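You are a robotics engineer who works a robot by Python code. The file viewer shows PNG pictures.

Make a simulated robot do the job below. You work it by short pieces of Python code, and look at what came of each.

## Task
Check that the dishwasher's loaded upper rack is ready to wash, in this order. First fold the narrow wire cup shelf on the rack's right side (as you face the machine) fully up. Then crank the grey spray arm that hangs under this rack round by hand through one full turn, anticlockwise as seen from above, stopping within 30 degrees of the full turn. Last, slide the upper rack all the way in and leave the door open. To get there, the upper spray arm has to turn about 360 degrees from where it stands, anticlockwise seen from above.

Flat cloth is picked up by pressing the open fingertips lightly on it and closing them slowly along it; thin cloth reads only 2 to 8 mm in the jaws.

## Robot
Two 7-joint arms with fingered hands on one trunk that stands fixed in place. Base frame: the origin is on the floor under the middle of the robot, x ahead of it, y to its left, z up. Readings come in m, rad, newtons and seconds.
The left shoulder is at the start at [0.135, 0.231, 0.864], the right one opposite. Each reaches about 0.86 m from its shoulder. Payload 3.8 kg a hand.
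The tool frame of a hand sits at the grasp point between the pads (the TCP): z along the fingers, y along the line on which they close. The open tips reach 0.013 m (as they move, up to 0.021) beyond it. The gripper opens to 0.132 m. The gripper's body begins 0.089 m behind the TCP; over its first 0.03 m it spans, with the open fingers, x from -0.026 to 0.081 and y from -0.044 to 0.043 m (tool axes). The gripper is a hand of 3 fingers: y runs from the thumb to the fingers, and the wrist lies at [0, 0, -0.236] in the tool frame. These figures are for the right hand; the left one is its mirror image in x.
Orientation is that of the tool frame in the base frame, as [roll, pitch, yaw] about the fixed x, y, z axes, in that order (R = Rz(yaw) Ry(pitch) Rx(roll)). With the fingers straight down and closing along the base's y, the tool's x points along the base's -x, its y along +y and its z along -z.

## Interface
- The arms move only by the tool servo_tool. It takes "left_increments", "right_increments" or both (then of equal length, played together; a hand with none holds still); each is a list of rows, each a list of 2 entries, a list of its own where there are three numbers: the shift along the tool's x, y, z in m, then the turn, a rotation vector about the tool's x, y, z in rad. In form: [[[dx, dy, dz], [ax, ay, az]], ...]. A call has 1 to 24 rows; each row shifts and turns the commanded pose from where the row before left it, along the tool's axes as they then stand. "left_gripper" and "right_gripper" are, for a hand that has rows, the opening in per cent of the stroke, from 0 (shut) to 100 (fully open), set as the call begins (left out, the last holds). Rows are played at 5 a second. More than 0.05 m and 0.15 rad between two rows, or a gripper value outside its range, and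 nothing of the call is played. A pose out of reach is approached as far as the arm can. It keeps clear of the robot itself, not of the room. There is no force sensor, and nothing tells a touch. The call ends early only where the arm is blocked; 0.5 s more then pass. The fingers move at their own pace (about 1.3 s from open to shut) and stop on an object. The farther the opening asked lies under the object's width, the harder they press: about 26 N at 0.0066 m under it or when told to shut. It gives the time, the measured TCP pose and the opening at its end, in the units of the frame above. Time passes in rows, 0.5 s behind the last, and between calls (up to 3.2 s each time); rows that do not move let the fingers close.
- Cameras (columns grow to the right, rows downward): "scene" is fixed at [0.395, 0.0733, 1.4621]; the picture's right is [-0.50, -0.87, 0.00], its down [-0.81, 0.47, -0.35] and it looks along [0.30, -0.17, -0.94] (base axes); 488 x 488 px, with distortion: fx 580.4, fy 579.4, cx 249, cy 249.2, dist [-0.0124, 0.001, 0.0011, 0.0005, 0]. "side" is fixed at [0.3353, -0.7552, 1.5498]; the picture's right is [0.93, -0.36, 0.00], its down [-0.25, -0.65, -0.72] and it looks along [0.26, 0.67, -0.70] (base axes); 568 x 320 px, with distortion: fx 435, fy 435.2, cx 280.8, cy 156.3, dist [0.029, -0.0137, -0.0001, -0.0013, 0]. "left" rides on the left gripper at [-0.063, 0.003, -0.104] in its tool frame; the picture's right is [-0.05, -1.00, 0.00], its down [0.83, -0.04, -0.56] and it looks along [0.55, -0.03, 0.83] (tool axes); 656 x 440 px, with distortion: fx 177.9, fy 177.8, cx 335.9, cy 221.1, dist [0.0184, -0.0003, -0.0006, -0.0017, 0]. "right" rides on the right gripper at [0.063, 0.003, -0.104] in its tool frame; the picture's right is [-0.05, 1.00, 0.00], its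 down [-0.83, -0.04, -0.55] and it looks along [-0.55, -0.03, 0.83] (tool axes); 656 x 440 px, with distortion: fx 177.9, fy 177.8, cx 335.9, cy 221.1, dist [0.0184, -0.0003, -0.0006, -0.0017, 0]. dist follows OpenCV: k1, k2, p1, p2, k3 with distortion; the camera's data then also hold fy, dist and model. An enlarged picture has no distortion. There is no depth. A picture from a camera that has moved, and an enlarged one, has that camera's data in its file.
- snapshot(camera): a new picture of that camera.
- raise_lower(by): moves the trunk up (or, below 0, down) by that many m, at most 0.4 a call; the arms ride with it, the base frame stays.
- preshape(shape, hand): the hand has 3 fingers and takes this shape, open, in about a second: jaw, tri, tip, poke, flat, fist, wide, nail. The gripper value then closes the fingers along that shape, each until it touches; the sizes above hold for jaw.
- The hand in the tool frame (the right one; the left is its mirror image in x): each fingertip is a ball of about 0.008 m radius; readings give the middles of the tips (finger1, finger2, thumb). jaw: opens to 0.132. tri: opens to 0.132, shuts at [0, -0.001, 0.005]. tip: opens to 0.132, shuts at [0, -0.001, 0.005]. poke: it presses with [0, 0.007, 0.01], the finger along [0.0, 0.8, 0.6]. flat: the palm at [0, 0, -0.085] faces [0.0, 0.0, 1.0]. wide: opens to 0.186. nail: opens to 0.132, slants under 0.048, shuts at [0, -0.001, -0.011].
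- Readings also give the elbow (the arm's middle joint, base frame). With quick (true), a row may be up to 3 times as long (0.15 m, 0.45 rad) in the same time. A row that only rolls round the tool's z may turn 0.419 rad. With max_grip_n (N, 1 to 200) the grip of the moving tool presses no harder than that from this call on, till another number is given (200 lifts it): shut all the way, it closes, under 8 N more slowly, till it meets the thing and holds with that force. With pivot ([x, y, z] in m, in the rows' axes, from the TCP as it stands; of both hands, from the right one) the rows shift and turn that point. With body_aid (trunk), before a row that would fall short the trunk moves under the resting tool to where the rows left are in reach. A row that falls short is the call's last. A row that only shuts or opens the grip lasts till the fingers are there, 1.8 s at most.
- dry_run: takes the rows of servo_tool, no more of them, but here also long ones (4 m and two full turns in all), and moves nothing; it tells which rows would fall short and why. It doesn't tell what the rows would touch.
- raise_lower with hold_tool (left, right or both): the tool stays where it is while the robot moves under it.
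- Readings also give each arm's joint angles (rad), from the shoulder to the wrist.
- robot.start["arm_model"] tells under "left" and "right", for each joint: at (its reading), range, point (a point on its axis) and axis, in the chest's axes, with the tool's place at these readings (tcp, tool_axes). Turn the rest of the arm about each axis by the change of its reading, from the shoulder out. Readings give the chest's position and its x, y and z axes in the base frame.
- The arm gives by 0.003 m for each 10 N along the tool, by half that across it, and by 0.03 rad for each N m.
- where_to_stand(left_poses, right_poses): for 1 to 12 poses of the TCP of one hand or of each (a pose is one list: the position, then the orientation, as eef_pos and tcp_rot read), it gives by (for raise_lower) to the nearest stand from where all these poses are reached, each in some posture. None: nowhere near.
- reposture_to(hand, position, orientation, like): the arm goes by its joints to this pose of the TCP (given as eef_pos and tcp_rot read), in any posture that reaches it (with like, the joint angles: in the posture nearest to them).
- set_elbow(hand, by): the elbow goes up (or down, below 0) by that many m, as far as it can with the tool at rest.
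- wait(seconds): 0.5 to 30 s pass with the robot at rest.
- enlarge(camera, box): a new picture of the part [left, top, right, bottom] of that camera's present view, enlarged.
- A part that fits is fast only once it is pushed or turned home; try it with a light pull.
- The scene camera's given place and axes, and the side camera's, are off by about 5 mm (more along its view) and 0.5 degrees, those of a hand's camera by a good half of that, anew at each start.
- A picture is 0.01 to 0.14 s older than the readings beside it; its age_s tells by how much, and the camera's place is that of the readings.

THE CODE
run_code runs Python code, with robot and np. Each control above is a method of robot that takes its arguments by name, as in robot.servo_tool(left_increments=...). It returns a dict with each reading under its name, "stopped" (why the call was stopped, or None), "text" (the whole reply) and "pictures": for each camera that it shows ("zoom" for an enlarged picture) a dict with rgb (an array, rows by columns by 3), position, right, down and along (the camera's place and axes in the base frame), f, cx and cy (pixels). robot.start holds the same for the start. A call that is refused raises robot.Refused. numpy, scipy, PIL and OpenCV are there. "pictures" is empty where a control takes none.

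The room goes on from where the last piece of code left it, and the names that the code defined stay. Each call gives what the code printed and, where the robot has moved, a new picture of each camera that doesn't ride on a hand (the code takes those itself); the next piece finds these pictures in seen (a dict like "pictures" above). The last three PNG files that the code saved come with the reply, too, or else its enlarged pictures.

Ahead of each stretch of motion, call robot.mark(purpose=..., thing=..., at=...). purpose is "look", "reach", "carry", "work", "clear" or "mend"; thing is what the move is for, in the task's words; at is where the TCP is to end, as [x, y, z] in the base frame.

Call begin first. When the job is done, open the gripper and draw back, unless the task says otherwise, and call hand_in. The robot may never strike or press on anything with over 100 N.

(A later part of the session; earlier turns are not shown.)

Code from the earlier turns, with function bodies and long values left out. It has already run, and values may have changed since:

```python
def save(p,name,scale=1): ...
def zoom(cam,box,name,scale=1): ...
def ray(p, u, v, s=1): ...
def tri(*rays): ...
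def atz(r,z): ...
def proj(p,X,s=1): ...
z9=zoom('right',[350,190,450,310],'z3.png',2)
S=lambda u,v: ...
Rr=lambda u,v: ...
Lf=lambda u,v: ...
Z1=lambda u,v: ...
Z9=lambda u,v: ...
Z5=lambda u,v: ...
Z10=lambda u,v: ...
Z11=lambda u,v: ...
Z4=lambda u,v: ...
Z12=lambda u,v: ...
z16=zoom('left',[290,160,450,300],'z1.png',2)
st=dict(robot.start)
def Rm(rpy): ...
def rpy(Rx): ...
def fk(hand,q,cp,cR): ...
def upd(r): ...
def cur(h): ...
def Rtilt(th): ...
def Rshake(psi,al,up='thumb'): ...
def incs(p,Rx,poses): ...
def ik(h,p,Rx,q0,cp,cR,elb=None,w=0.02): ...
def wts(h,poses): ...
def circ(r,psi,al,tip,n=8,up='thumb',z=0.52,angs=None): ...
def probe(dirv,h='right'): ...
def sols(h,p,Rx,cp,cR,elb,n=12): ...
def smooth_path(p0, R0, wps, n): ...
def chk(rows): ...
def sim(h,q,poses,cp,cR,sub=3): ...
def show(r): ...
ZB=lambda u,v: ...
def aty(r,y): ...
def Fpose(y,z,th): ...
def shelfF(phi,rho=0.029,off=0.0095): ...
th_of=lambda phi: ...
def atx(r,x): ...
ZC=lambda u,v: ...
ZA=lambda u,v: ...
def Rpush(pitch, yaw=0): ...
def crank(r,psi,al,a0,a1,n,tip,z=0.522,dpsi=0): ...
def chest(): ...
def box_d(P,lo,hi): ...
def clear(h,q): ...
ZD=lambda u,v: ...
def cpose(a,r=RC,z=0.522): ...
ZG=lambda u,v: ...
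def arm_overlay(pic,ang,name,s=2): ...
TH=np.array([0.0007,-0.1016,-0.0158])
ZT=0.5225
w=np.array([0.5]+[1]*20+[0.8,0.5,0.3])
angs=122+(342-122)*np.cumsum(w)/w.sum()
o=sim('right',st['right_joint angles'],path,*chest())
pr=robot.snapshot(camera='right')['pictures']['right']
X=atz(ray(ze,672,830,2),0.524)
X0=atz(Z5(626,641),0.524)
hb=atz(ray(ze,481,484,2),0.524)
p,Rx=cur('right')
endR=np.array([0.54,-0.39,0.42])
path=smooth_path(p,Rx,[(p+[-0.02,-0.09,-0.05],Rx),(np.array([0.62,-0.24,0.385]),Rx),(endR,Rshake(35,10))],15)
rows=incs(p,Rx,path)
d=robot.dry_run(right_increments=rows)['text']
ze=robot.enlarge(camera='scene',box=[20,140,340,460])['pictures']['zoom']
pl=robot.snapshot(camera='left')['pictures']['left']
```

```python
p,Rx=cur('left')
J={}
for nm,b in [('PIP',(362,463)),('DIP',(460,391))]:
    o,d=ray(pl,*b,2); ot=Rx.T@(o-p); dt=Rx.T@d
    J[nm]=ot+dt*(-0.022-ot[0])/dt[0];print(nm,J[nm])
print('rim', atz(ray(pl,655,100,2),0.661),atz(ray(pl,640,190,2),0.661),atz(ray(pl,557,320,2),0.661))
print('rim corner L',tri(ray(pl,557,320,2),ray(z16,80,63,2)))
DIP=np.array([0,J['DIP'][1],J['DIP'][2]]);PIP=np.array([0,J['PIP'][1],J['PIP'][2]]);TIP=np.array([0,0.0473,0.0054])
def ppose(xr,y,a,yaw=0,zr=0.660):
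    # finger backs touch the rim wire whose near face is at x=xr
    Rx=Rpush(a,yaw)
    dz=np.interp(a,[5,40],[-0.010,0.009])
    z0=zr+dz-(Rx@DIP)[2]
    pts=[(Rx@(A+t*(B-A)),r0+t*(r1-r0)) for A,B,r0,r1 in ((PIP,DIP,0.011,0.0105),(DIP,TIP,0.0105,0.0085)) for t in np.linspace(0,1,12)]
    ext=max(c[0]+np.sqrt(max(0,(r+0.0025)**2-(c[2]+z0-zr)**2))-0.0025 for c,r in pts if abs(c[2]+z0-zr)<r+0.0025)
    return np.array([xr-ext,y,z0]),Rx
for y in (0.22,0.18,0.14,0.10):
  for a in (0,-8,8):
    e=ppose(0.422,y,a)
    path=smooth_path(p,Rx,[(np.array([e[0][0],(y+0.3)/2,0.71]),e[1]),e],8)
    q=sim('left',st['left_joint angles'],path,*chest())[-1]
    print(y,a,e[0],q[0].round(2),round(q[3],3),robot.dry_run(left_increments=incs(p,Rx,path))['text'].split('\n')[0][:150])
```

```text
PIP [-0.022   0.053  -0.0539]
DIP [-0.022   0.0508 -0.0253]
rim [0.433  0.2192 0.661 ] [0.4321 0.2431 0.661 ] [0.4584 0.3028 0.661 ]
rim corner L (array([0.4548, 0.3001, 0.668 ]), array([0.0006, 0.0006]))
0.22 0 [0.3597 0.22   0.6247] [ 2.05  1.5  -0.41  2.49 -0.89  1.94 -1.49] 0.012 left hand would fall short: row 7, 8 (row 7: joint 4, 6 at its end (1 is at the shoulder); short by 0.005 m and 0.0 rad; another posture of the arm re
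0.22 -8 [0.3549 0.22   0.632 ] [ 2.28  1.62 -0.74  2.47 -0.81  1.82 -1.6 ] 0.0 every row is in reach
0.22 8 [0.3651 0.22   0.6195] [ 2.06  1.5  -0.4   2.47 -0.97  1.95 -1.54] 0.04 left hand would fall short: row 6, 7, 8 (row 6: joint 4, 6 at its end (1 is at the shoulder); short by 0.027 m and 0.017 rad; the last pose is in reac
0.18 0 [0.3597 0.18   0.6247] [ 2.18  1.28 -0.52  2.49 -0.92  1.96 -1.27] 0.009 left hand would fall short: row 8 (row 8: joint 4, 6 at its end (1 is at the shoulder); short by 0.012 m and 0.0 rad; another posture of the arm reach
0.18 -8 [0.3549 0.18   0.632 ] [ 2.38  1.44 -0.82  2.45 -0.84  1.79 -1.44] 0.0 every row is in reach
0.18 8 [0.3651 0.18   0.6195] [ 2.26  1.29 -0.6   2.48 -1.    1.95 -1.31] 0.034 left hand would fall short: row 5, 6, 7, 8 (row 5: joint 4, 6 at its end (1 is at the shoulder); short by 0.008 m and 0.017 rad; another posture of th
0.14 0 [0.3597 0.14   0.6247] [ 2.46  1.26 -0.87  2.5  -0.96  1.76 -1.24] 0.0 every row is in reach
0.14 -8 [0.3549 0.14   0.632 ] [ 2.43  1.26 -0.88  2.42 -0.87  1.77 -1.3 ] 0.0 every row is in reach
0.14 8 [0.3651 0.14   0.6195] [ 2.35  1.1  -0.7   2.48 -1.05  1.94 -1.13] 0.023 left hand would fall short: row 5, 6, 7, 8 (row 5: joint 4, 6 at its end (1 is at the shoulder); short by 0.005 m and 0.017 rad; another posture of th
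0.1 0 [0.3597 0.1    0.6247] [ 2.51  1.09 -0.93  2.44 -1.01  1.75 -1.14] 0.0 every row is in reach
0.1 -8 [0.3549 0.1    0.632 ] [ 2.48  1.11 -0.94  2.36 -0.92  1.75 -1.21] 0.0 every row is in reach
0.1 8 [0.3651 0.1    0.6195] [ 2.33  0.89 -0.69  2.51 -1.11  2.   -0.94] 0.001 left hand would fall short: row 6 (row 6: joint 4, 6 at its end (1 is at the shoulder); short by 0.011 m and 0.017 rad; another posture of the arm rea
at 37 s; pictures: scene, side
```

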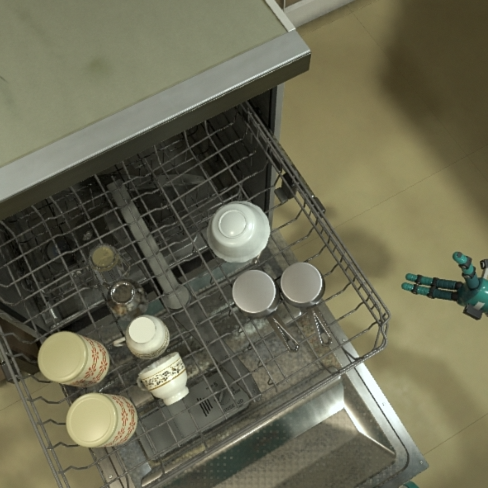

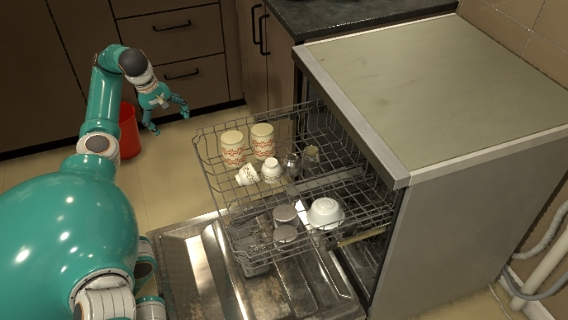

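```python
CT=np.array([0,0.064,-0.010]);ZR=0.663;YP=0.17
def ppose(xr,a=None):
    if a is None: a=np.interp(xr,[0.44,0.80],[-8,40])
    Rx=Rpush(a);return np.array([xr,YP,ZR])-Rx@CT,Rx
print('tub back-left',aty(ZG(765,25),0.32),aty(ray(pr,567,200,2),0.32),tri(ZG(765,25),ray(pr,567,200,2)))
print('rail end',tri(ZG(888,178),ray(pr,629,281,2)))
print('rack rear',aty(ZG(886,432),0.28),atz(ray(z9,432,865,2),0.661))
p,Rx=cur('left')
e=ppose(0.417)
path=smooth_path(p,Rx,[(np.array([0.352,0.22,0.715]),e[1]),e],9)
print(np.array([a+b@np.array([-0.012,0.0473,0.0054]) for a,b in path]))
rows=incs(p,Rx,path);d=robot.dry_run(left_increments=rows)['text'];print(chk(rows),d)
full=path+[ppose(x) for x in np.linspace(0.43,0.90,14)]
print(robot.dry_run(left_increments=incs(p,Rx,full))['text'])
for x in sim('left',st['left_joint angles'],full,*chest())[8::2]: print(x[0].round(2),x[1],x[2],round(x[3],3))
if d.startswith('every'):
    robot.mark(purpose='reach',thing='upper rack',at=list(map(float,e[0])))
    show(robot.servo_tool(left_increments=rows))
    pl=robot.snapshot(camera='left')['pictures']['left'];save(pl,'l.png',2)
    zh=zoom('right',[230,270,330,340],'z1.png',2)
    zi=zoom('side',[150,110,290,230],'z2.png',2)
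```

```text
tub back-left [1.3794 0.32   0.8012] [1.374  0.32   0.7949] (array([1.5044, 0.3993, 0.8781]), array([0.0004, 0.0004]))
rail end (array([1.1764, 0.3258, 0.6238]), array([0.0002, 0.0002]))
rack rear [0.9129 0.28   0.5496] [ 0.91   -0.1973  0.661 ]
[[0.4341 0.2915 0.7172]
 [0.4284 0.2758 0.7137]
 [0.4224 0.2594 0.7093]
 [0.4164 0.242  0.7035]
 [0.4104 0.2233 0.6959]
 [0.4047 0.2031 0.6855]
 [0.4002 0.1811 0.6709]
 [0.3985 0.1654 0.6575]
 [0.3983 0.158  0.6501]]
(np.float64(0.024546861508238812), np.float64(0.07763643941051107)) every row is in reach
left fingertips at the last pose, as now bent (base frame): [[0.398, 0.158, 0.649], [0.399, 0.182, 0.65], [0.304, 0.17, 0.664]]
every row is in reach
left fingertips at the last pose, as now bent (base frame): [[0.898, 0.157, 0.642], [0.897, 0.181, 0.643], [0.823, 0.169, 0.581]]
[ 2.49  1.39 -0.85  2.39 -0.76  1.82 -1.39] [0.401  0.4519 0.7976] [0.3851 0.1699 0.8961] 0.0
[ 2.44  1.37 -0.87  2.3  -0.92  1.87 -1.5 ] [0.4066 0.4494 0.7882] [0.4201 0.1699 0.8937] 0.0
[ 2.39  1.35 -0.9   2.22 -1.19  1.88 -1.65] [0.4128 0.4465 0.7768] [0.4544 0.1699 0.8827] 0.0
[ 2.34  1.33 -0.94  2.12 -1.47  1.83 -1.8 ] [0.4196 0.4422 0.7647] [0.4911 0.1699 0.8656] 0.0
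[ 2.3   1.29 -0.99  2.01 -1.73  1.72 -1.93] [0.4278 0.4354 0.7518] [0.5312 0.1699 0.8427] 0.0
[ 2.26  1.24 -1.04  1.87 -1.97  1.57 -2.03] [0.4385 0.4242 0.7373] [0.5755 0.1699 0.8147] 0.0
[ 2.25  1.14 -1.07  1.64 -2.11  1.41 -2.15] [0.4554 0.4003 0.7262] [0.6331 0.1699 0.7952] 0.0
[ 2.3   0.98 -1.1   1.25 -2.11  1.3  -2.35] [0.479  0.3528 0.7264] [0.7054 0.1699 0.7952] 0.0
stopped: None
left [0.3521 0.1702 0.6613] rpy [-3.01   0.003  1.568] open 0.0795 elbow [0.4064, 0.4496, 0.7875]
   q [2.421, 1.363, -0.775, 2.4, -0.782, 1.85, -1.37]
   tips [[0.3983, 0.1578, 0.6494], [0.3984, 0.1814, 0.65], [0.3037, 0.1699, 0.6641]] [[-0.0122, 0.0474, 0.0058], [0.0114, 0.0473, 0.0051], [-0.0004, -0.0483, 0.0036]]
right [ 0.5399 -0.3895  0.4179] rpy [-1.392  0.007 -0.961] open 0.1845 elbow [0.1678, -0.5546, 0.6113]
   q [0.328, 1.412, -0.382, 1.621, -2.269, -1.075, 0.218]
   tips [[0.5513, -0.3957, 0.3149], [0.5383, -0.3763, 0.3167], [0.5133, -0.4105, 0.5151]] [[0.0123, 0.1023, -0.0126], [-0.011, 0.1008, -0.0119], [0.0013, -0.1017, -0.016]]
chest [0.1301, 0.0002, 0.7159] [0.6733, -0.0001, -0.7394] [-0.008, 0.474] t 39.6
at 40 s; pictures: scene, side, l.png, z1.png, z2.png
```

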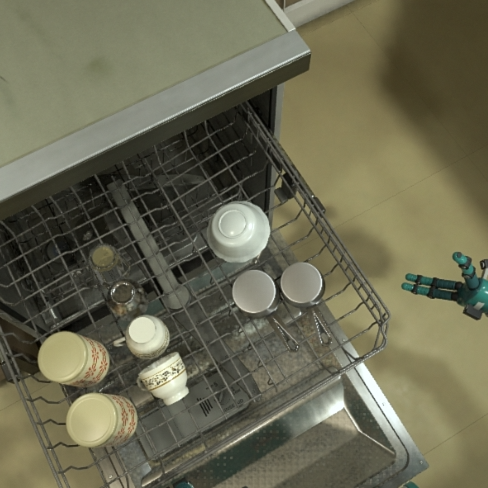

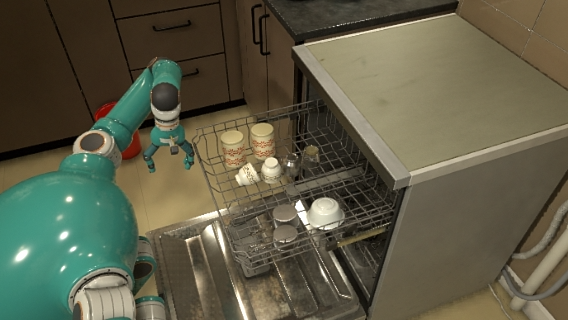

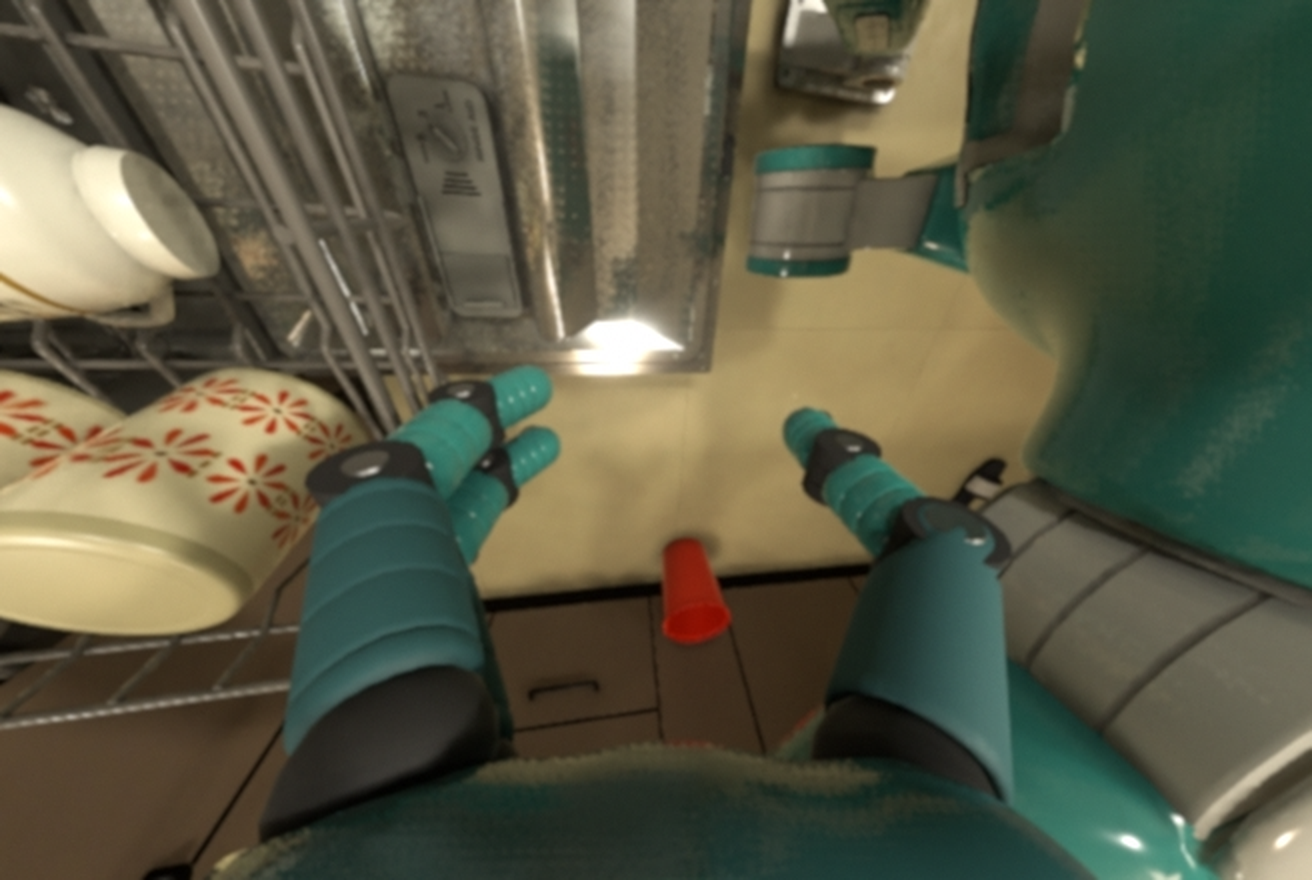

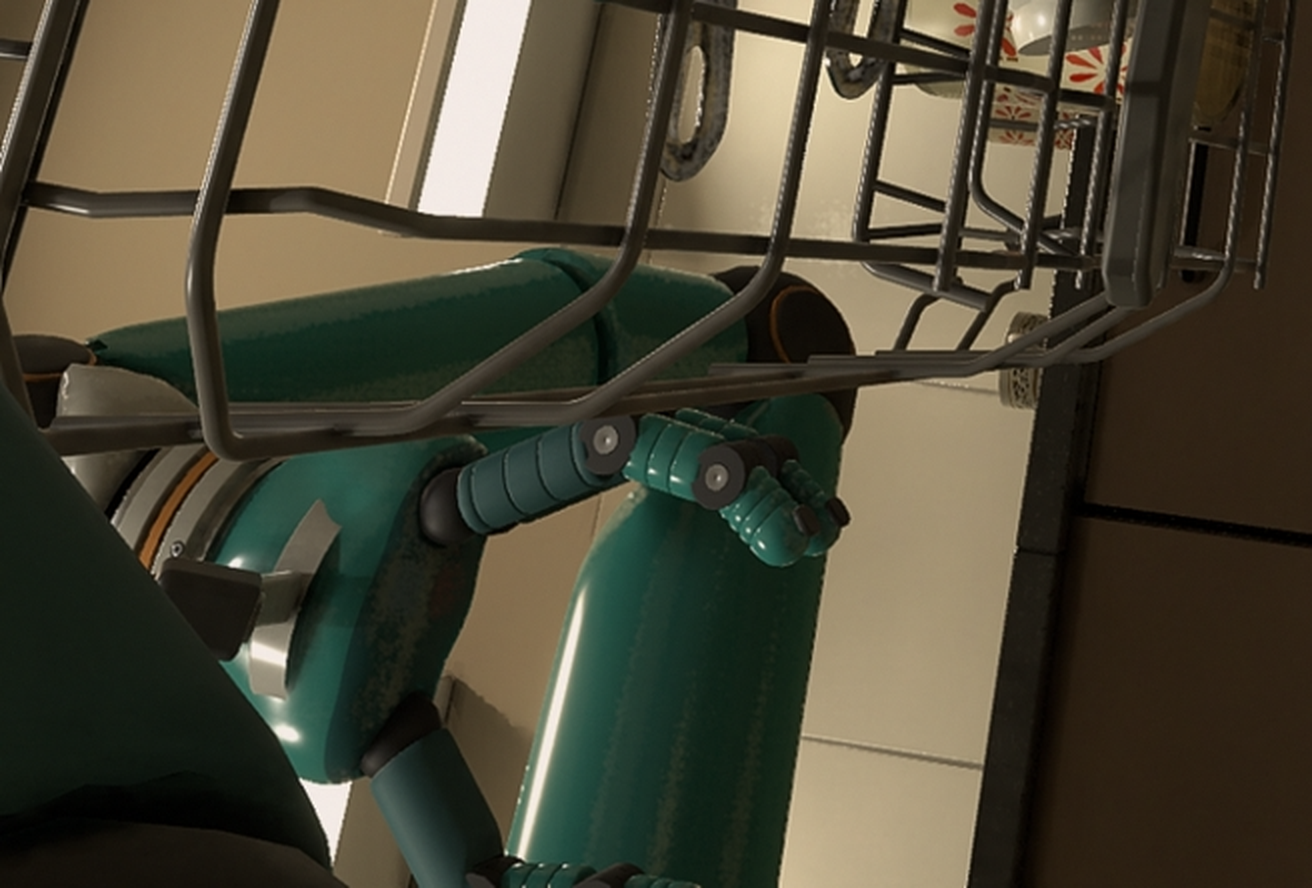

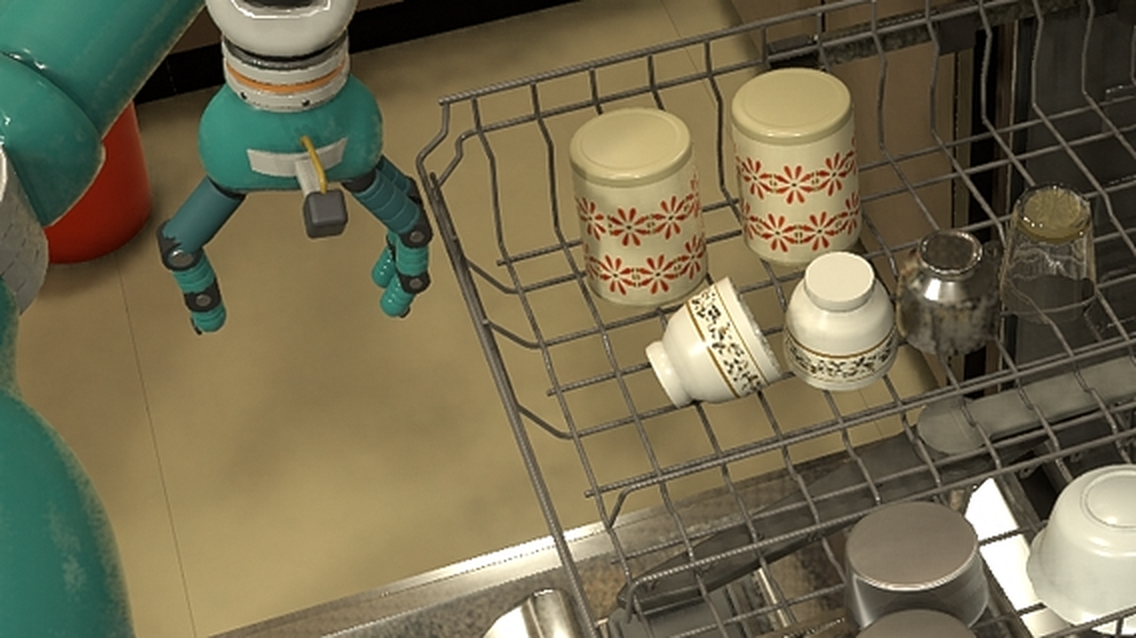

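```python
p,Rx=cur('left');ZH=lambda u,v:ray(zh,u,v,2)
tipm=aty(ZH(778,537),0.158);off=p+Rx@np.array(st['left_fingertips'][0])-tipm;print('cam offset',off)
for nm,uv in (('PIP',(607,441)),('DIP',(717,477))):
    X=aty(ZH(*uv),0.148)+off;print(nm,X,Rx.T@(X-p))
for uv in ((210,30),(300,240),(375,400)):
    print('rim',atx(ray(pl,*uv,2),0.432),atx(ray(pl,*uv,2),0.436))
for uv in ((290,100),(350,240)): print('2nd',atx(ray(pl,*uv,2),0.436))
```

```text
cam offset [ 0.0001 -0.0002  0.0011]
PIP [0.4166 0.1478 0.6993] [-0.0223  0.059  -0.0461]
DIP [0.4118 0.1478 0.6658] [-0.0222  0.0587 -0.0123]
rim [0.432  0.0894 0.6667] [0.436  0.0883 0.6606]
rim [0.432  0.1185 0.6694] [0.436  0.1192 0.6635]
rim [0.432  0.1547 0.6698] [0.436  0.1576 0.6639]
2nd [0.436  0.0946 0.6473]
2nd [0.436  0.1204 0.6467]
at 40 s; pictures: none, as the robot has not moved
```

```python
DIP=np.array([0,0.0587,-0.0123])
def ppose(xr):
    a=np.interp(xr,[0.43,0.80],[-8,40]);Rx=Rpush(a)
    return np.array([xr-0.012,YP,0.664+np.interp(a,[10,40],[0,0.006])])-Rx@DIP,Rx
w=np.array([0.35,0.35,0.5,0.7,0.9]+[1]*15+[0.9,0.7,0.5,0.3]);xs=0.424+(0.850-0.424)*np.cumsum(w)/w.sum()
path=[ppose(x) for x in xs]
p,Rx=cur('left');rows=incs(p,Rx,path);d=robot.dry_run(left_increments=rows)['text'];print(chk(rows),d)
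if d.startswith('every'):
    robot.mark(purpose='work',thing='upper rack',at=list(map(float,path[-1][0])))
    show(robot.servo_tool(left_increments=rows));print('cmd',path[-1][0])
    pl=robot.snapshot(camera='left')['pictures']['left'];save(pl,'l.png',2)
    zj=zoom('right',[170,80,350,260],'z1.png',2)
    zi=zoom('side',[240,70,440,250],'z2.png',2)
```

```text
(np.float64(0.023330150496683178), np.float64(0.04775019072087256)) every row is in reach
left fingertips at the last pose, as now bent (base frame): [[0.841, 0.158, 0.647], [0.841, 0.182, 0.648], [0.766, 0.17, 0.587]]
stopped: None
left [0.8012 0.1713 0.6213] rpy [ 2.448 -0.005  1.573] open 0.0808 elbow [0.4606, 0.3918, 0.7345]
   q [2.323, 1.126, -1.148, 1.548, -2.061, 1.379, -2.185]
   tips [[0.8418, 0.1596, 0.6491], [0.8434, 0.1832, 0.6485], [0.7664, 0.171, 0.5877]] [[-0.0117, 0.049, 0.0045], [0.0119, 0.0498, 0.0061], [-0.0004, -0.0483, 0.0036]]
right [ 0.54   -0.3892  0.4188] rpy [-1.392  0.007 -0.961] open 0.1845 elbow [0.1658, -0.5572, 0.6112]
   q [0.302, 1.433, -0.365, 1.646, -2.251, -1.075, 0.209]
   tips [[0.5514, -0.3954, 0.3158], [0.5384, -0.376, 0.3176], [0.5134, -0.4102, 0.516]] [[0.0123, 0.1023, -0.0126], [-0.011, 0.1008, -0.0119], [0.0013, -0.1017, -0.016]]
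chest [0.1303, -0.0005, 0.7096] [0.6751, 0.0, -0.7377] [-0.008, 0.474] t 44.9
cmd [0.8009 0.17   0.6228]
at 45 s; pictures: scene, side, l.png, z1.png, z2.png
```

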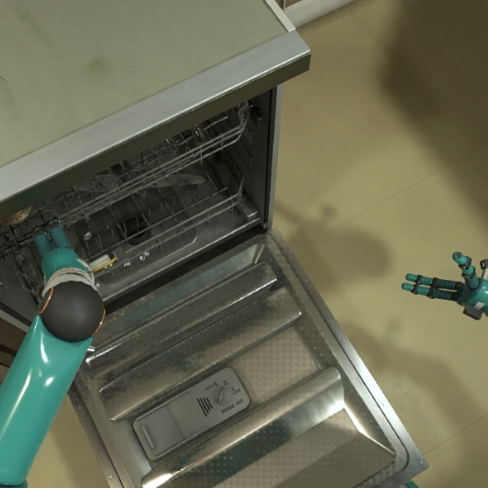

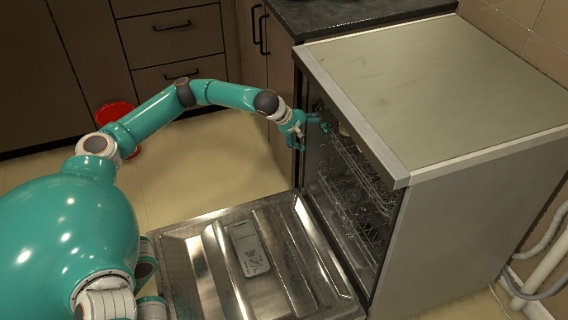

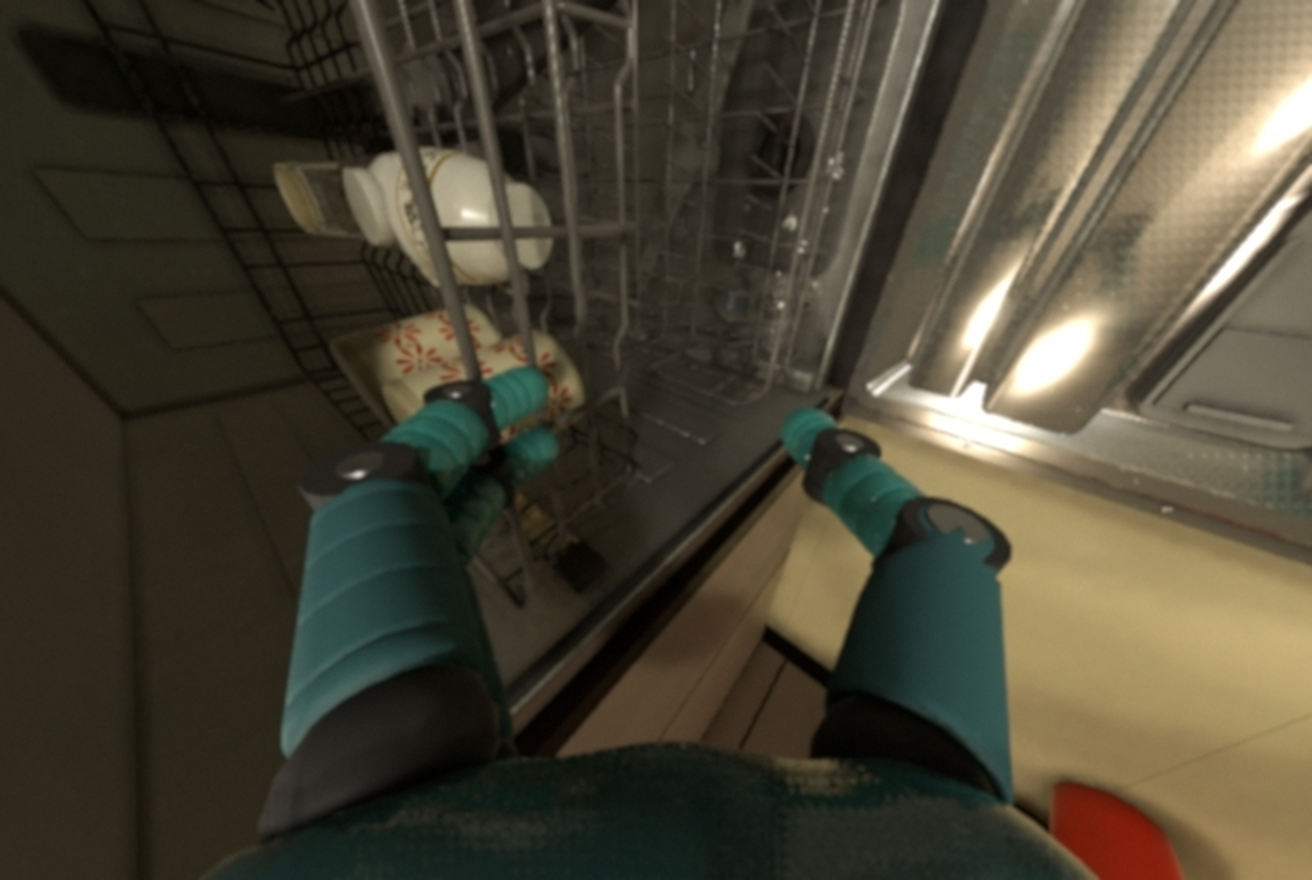

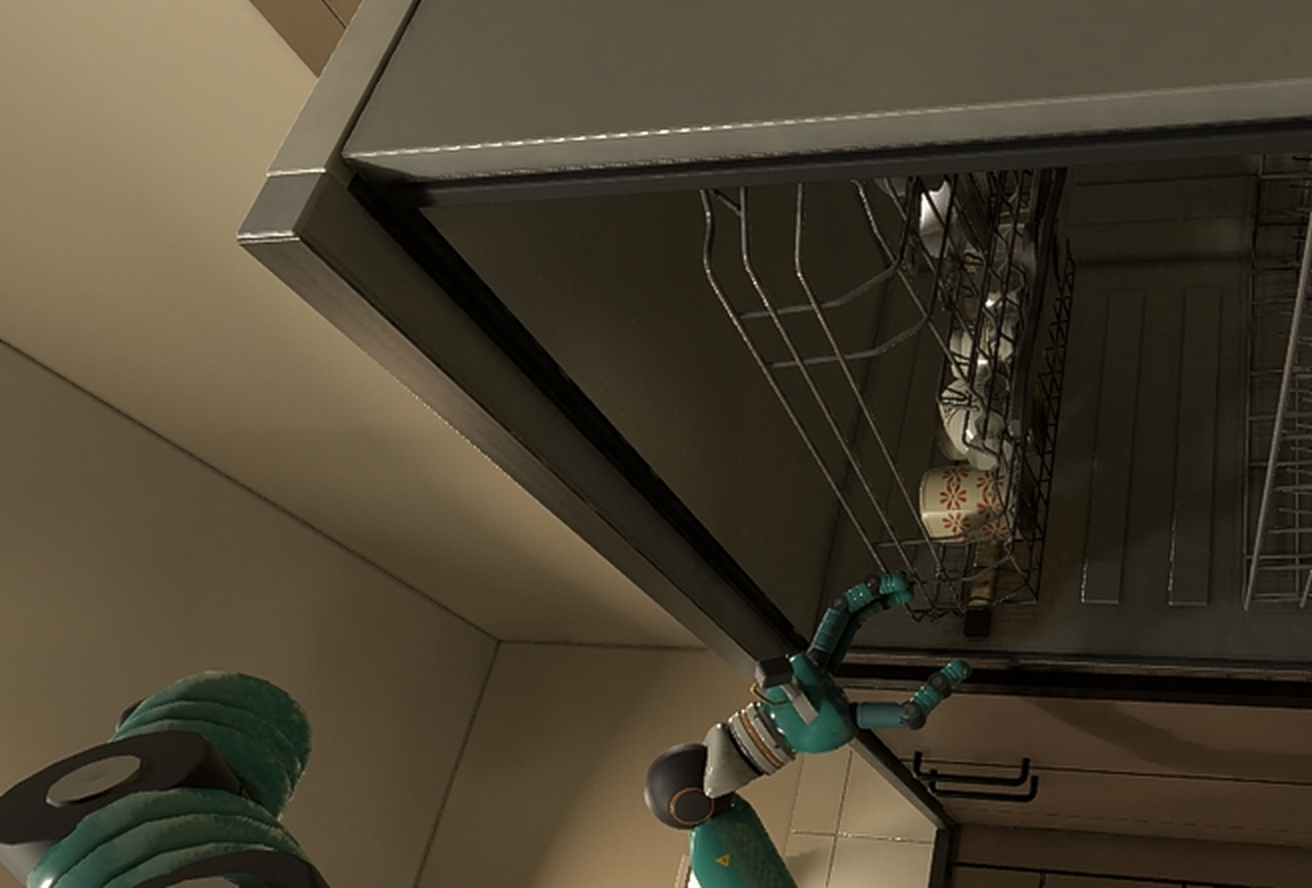

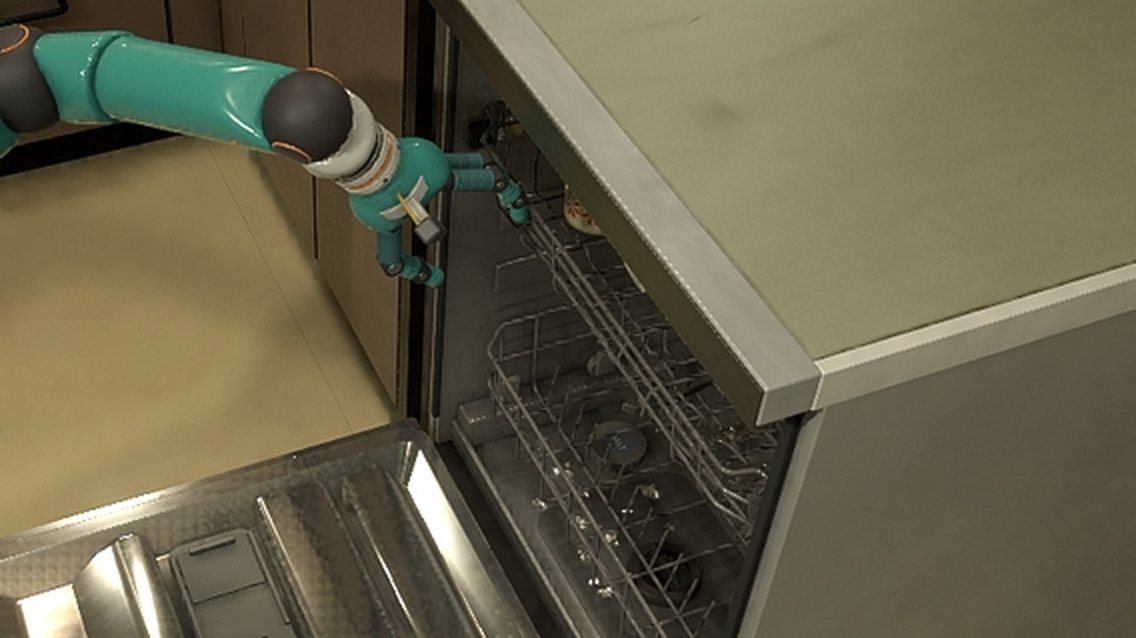

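```python
print('back-left top corner',tri(ray(pl,125,414,2),ZG(765,25)))
print('rear rim',[atz(ray(pl,*uv,2),0.663) for uv in ((160,150),(250,290))])
def rackx():
    z=robot.enlarge(camera='scene',box=[160,90,280,210])['pictures']['zoom'];return z
k0=rackx();save(k0,'z1.png',2)
path=[ppose(x) for x in (0.855,0.861,0.867,0.872,0.875)]
p,Rx=cur('left');rows=incs(p,Rx,path)
robot.mark(purpose='work',thing='upper rack',at=list(map(float,path[-1][0])))
show(robot.servo_tool(left_increments=rows));print('cmd',path[-1][0])
k1=rackx();save(k1,'z2.png',2)
pl=robot.snapshot(camera='left')['pictures']['left'];save(pl,'l.png',2)
```

```text
back-left top corner (array([1.3854, 0.3259, 0.804 ]), array([0.0021, 0.0021]))
rear rim [array([1.5282, 0.0964, 0.663 ]), array([1.4518, 0.2311, 0.663 ])]
stopped: None
left [0.825  0.1699 0.6246] rpy [2.435 0.    1.573] open 0.0791 elbow [0.4642, 0.3751, 0.7345]
   q [2.334, 1.075, -1.152, 1.433, -2.068, 1.342, -2.243]
   tips [[0.8633, 0.1579, 0.6509], [0.8638, 0.1819, 0.6512], [0.7906, 0.1694, 0.5905]] [[-0.0121, 0.0462, 0.0048], [0.0119, 0.0468, 0.005], [-0.0004, -0.0483, 0.0036]]
right [ 0.5399 -0.3891  0.419 ] rpy [-1.392  0.007 -0.961] open 0.1845 elbow [0.1658, -0.5572, 0.6112]
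   q [0.302, 1.433, -0.365, 1.646, -2.251, -1.075, 0.209]
   tips [[0.5513, -0.3953, 0.316], [0.5383, -0.3759, 0.3178], [0.5133, -0.4101, 0.5162]] [[0.0123, 0.1023, -0.0126], [-0.011, 0.1008, -0.0119], [0.0013, -0.1017, -0.016]]
chest [0.1301, -0.0005, 0.7097] [0.6753, 0.0, -0.7375] [-0.007, 0.475] t 46.2
cmd [0.8259 0.17   0.6228]
at 46 s; pictures: scene, side, z1.png, z2.png, l.png
```

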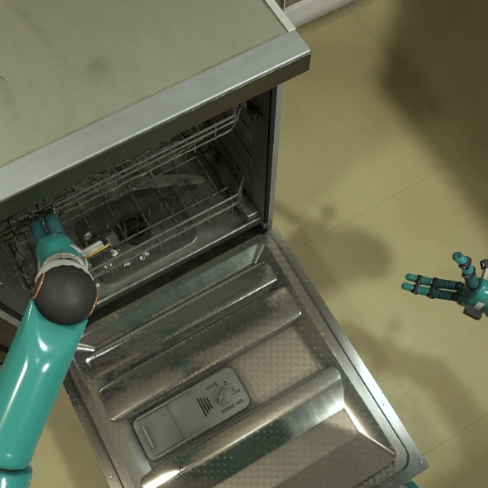

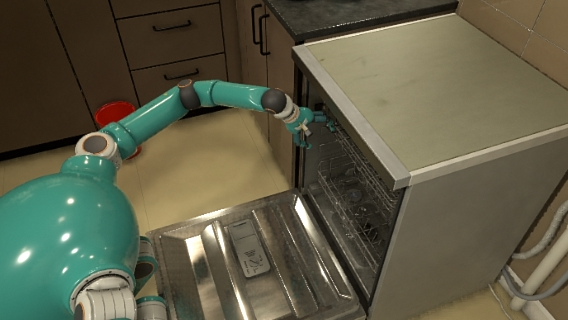

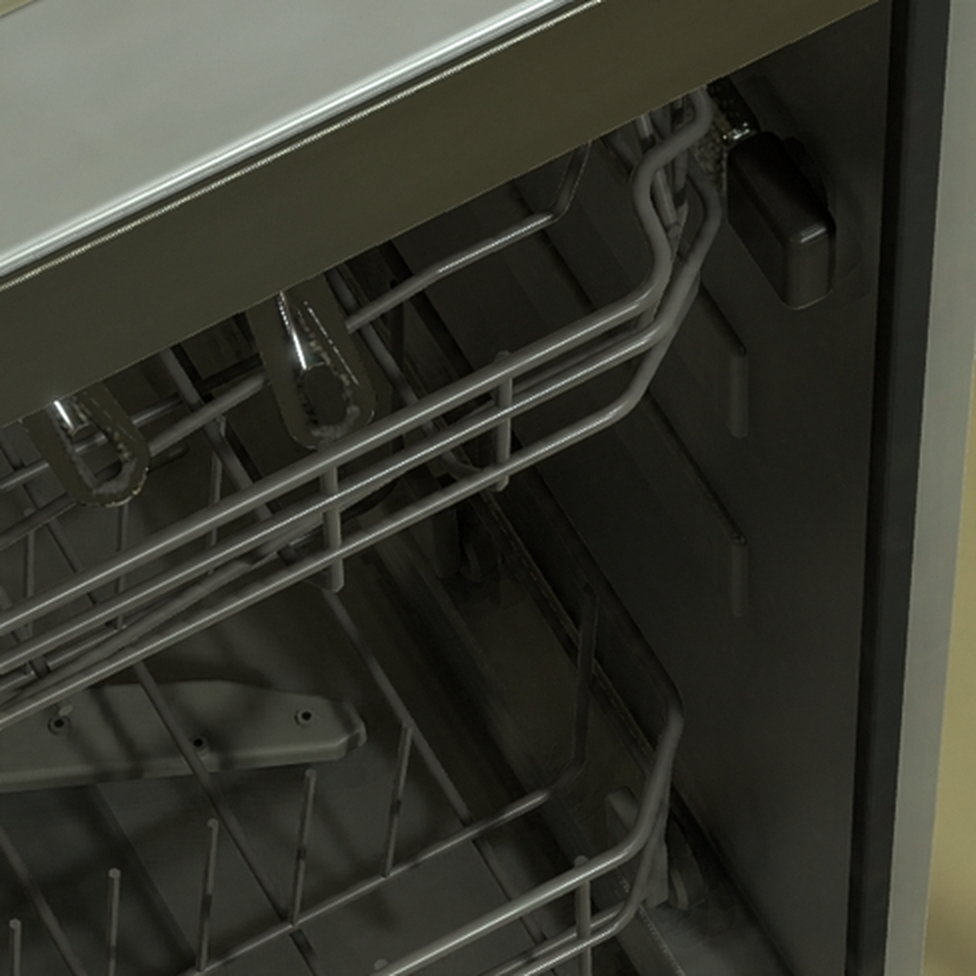

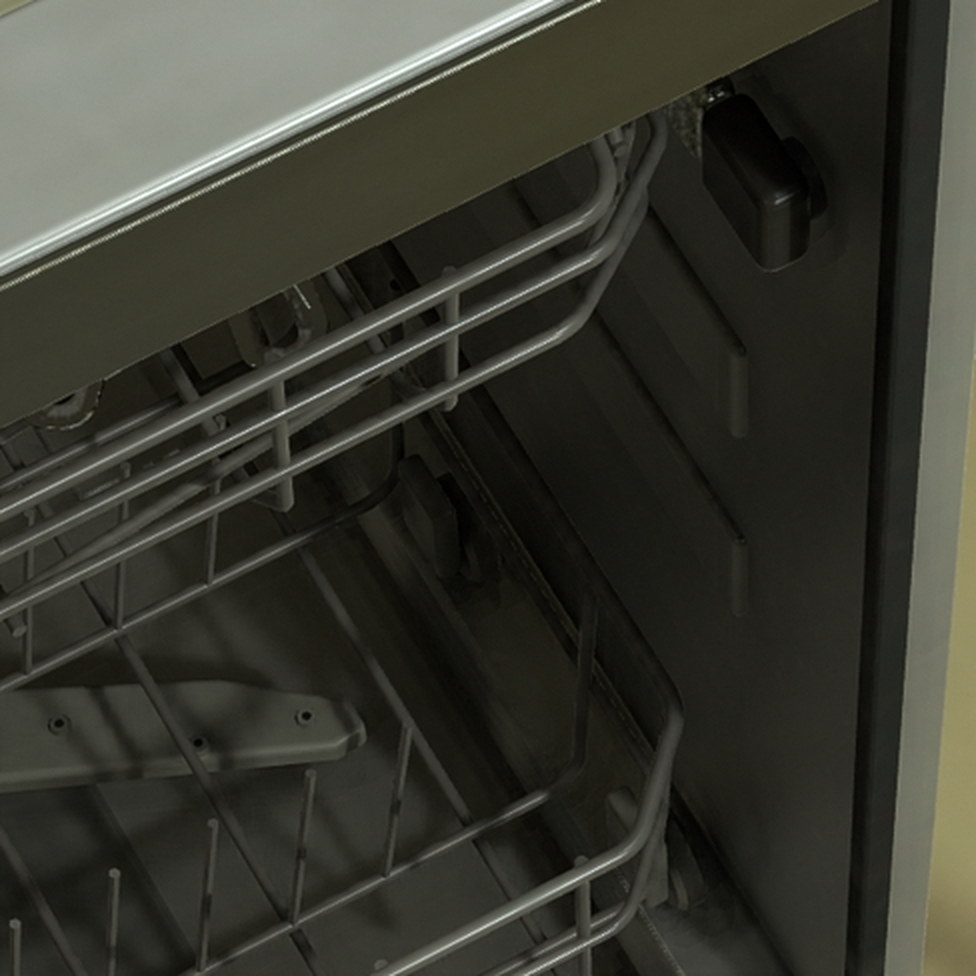

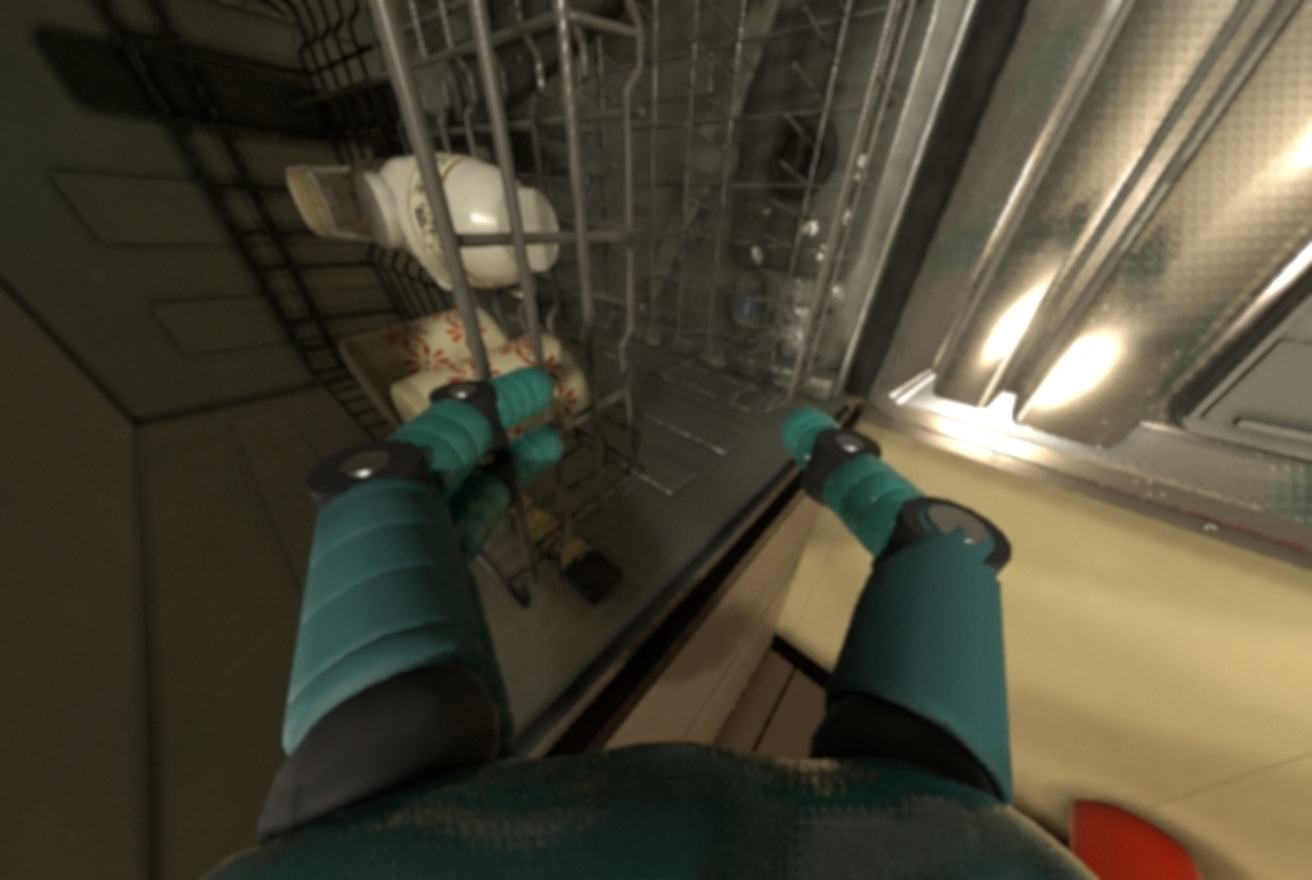

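```python
print(atz(ray(k0,503,357,2),0.663),atz(ray(k1,450,273,2),0.663))
path=[ppose(x) for x in (0.879,0.883,0.887,0.889)]
p,Rx=cur('left');rows=incs(p,Rx,path)
robot.mark(purpose='work',thing='upper rack',at=list(map(float,path[-1][0])))
show(robot.servo_tool(left_increments=rows));print('cmd',path[-1][0])
k2=rackx();save(k2,'z2.png',2)
pl=robot.snapshot(camera='left')['pictures']['left'];save(pl,'l.png',2)
```

```text
[ 0.8404 -0.1333  0.663 ] [ 0.8623 -0.1335  0.663 ]
stopped: None
left [0.831  0.169  0.6269] rpy [2.416 0.007 1.566] open 0.0697 elbow [0.4659, 0.3763, 0.7369]
   q [2.332, 1.068, -1.15, 1.41, -2.079, 1.312, -2.257]
   tips [[0.863, 0.1585, 0.6494], [0.8635, 0.1811, 0.6481], [0.7973, 0.1685, 0.5922]] [[-0.0105, 0.0388, 0.0045], [0.0121, 0.0384, 0.0056], [-0.0004, -0.0483, 0.0036]]
right [ 0.5393 -0.3895  0.4208] rpy [-1.391  0.005 -0.961] open 0.1845 elbow [0.1658, -0.5572, 0.6112]
   q [0.302, 1.433, -0.365, 1.646, -2.251, -1.075, 0.209]
   tips [[0.5509, -0.3958, 0.3178], [0.5379, -0.3764, 0.3196], [0.5125, -0.4104, 0.518]] [[0.0123, 0.1023, -0.0126], [-0.011, 0.1008, -0.0119], [0.0013, -0.1017, -0.016]]
chest [0.1287, 0.0002, 0.7102] [0.6771, -0.0001, -0.7359] [0.001, 0.483] t 47.4
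cmd [0.8399 0.17   0.6228]
at 48 s; pictures: scene, side, z2.png, l.png
```

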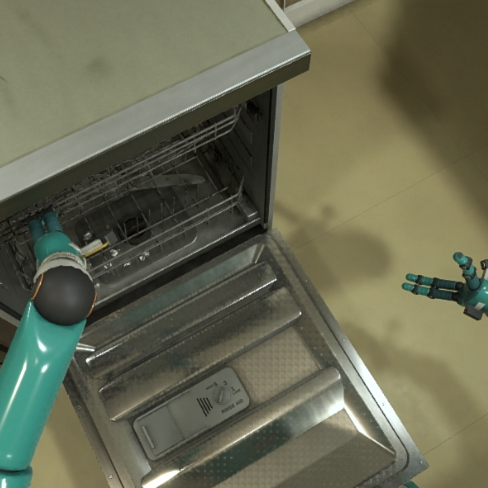

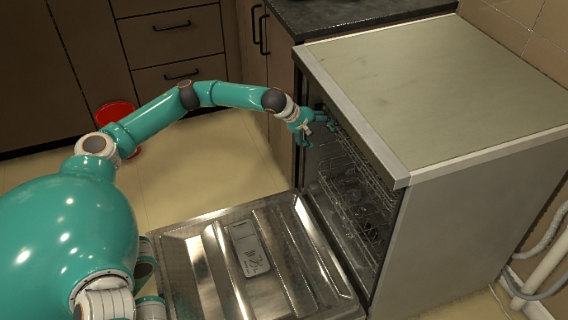

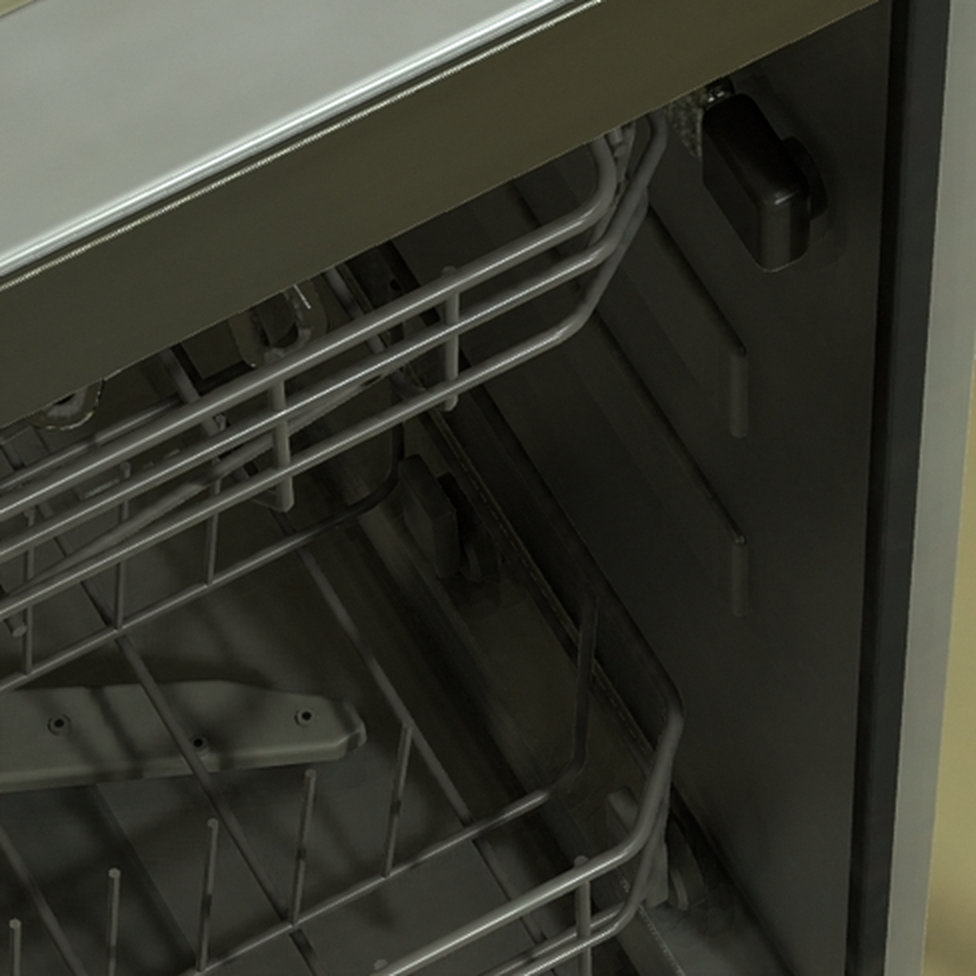

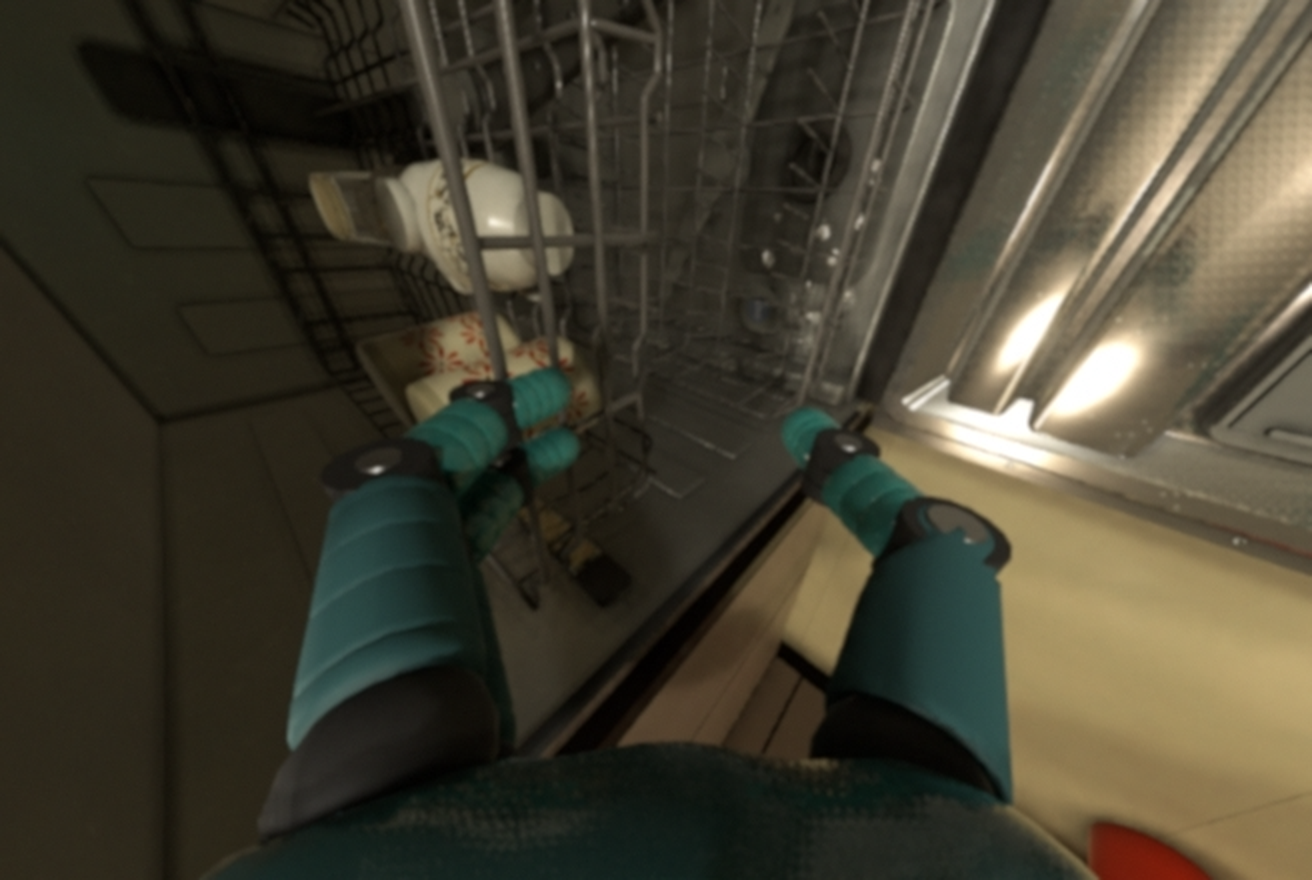

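```python
p,Rx=cur('left')
endL=np.array([0.60,0.20,0.69])
path=[ppose(0.872),ppose(0.858),ppose(0.835),ppose(0.81)]
robot.mark(purpose='clear',thing='upper rack',at=list(map(float,endL)))
upd(robot.servo_tool(left_increments=incs(p,Rx,path)))
p,Rx=cur('left')
path=smooth_path(p,Rx,[(np.array([0.67,0.17,0.64]),Rpush(45,-15)),(endL,Rpush(55,-48))],10)
rows=incs(p,Rx,path);d=robot.dry_run(left_increments=rows)['text'];print(chk(rows),d)
if d.startswith('every'):
    show(robot.servo_tool(left_increments=rows,left_gripper=100))
k3=rackx();save(k3,'z2.png',2)
pl=robot.snapshot(camera='left')['pictures']['left'];save(pl,'l.png',2)
uv=proj(pl,[0.98,-0.185,0.655])[0];print(uv)
```

```text
(np.float64(0.02764957986779302), np.float64(0.11134519612892528)) every row is in reach
left fingertips at the last pose, as now bent (base frame): [[0.613, 0.167, 0.728], [0.631, 0.183, 0.728], [0.584, 0.217, 0.649]]
stopped: None
left [0.5996 0.1987 0.6917] rpy [ 2.184 -0.002  0.737] open 0.1317 elbow [0.3278, 0.5124, 0.6289]
   q [1.309, 1.365, 0.223, 2.155, -1.545, 1.33, -3.012]
   tips [[0.6217, 0.1565, 0.7491], [0.6389, 0.1722, 0.7499], [0.5734, 0.2286, 0.6272]] [[-0.0119, 0.0735, 0.0046], [0.0114, 0.0741, 0.0042], [0.0005, -0.0756, 0.0046]]
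right [ 0.5406 -0.3895  0.4183] rpy [-1.394  0.008 -0.962] open 0.1845 elbow [0.1669, -0.5541, 0.6129]
   q [0.314, 1.424, -0.374, 1.635, -2.258, -1.075, 0.215]
   tips [[0.5517, -0.3957, 0.3153], [0.5388, -0.3764, 0.3171], [0.5142, -0.4104, 0.5156]] [[0.0123, 0.1023, -0.0126], [-0.011, 0.1008, -0.0119], [0.0013, -0.1017, -0.016]]
chest [0.1302, 0.0008, 0.712] [0.674, 0.0, -0.7387] [0.001, 0.483] t 53.2
[235.9467 131.6053]
at 53 s; pictures: scene, side, z2.png, l.png
```

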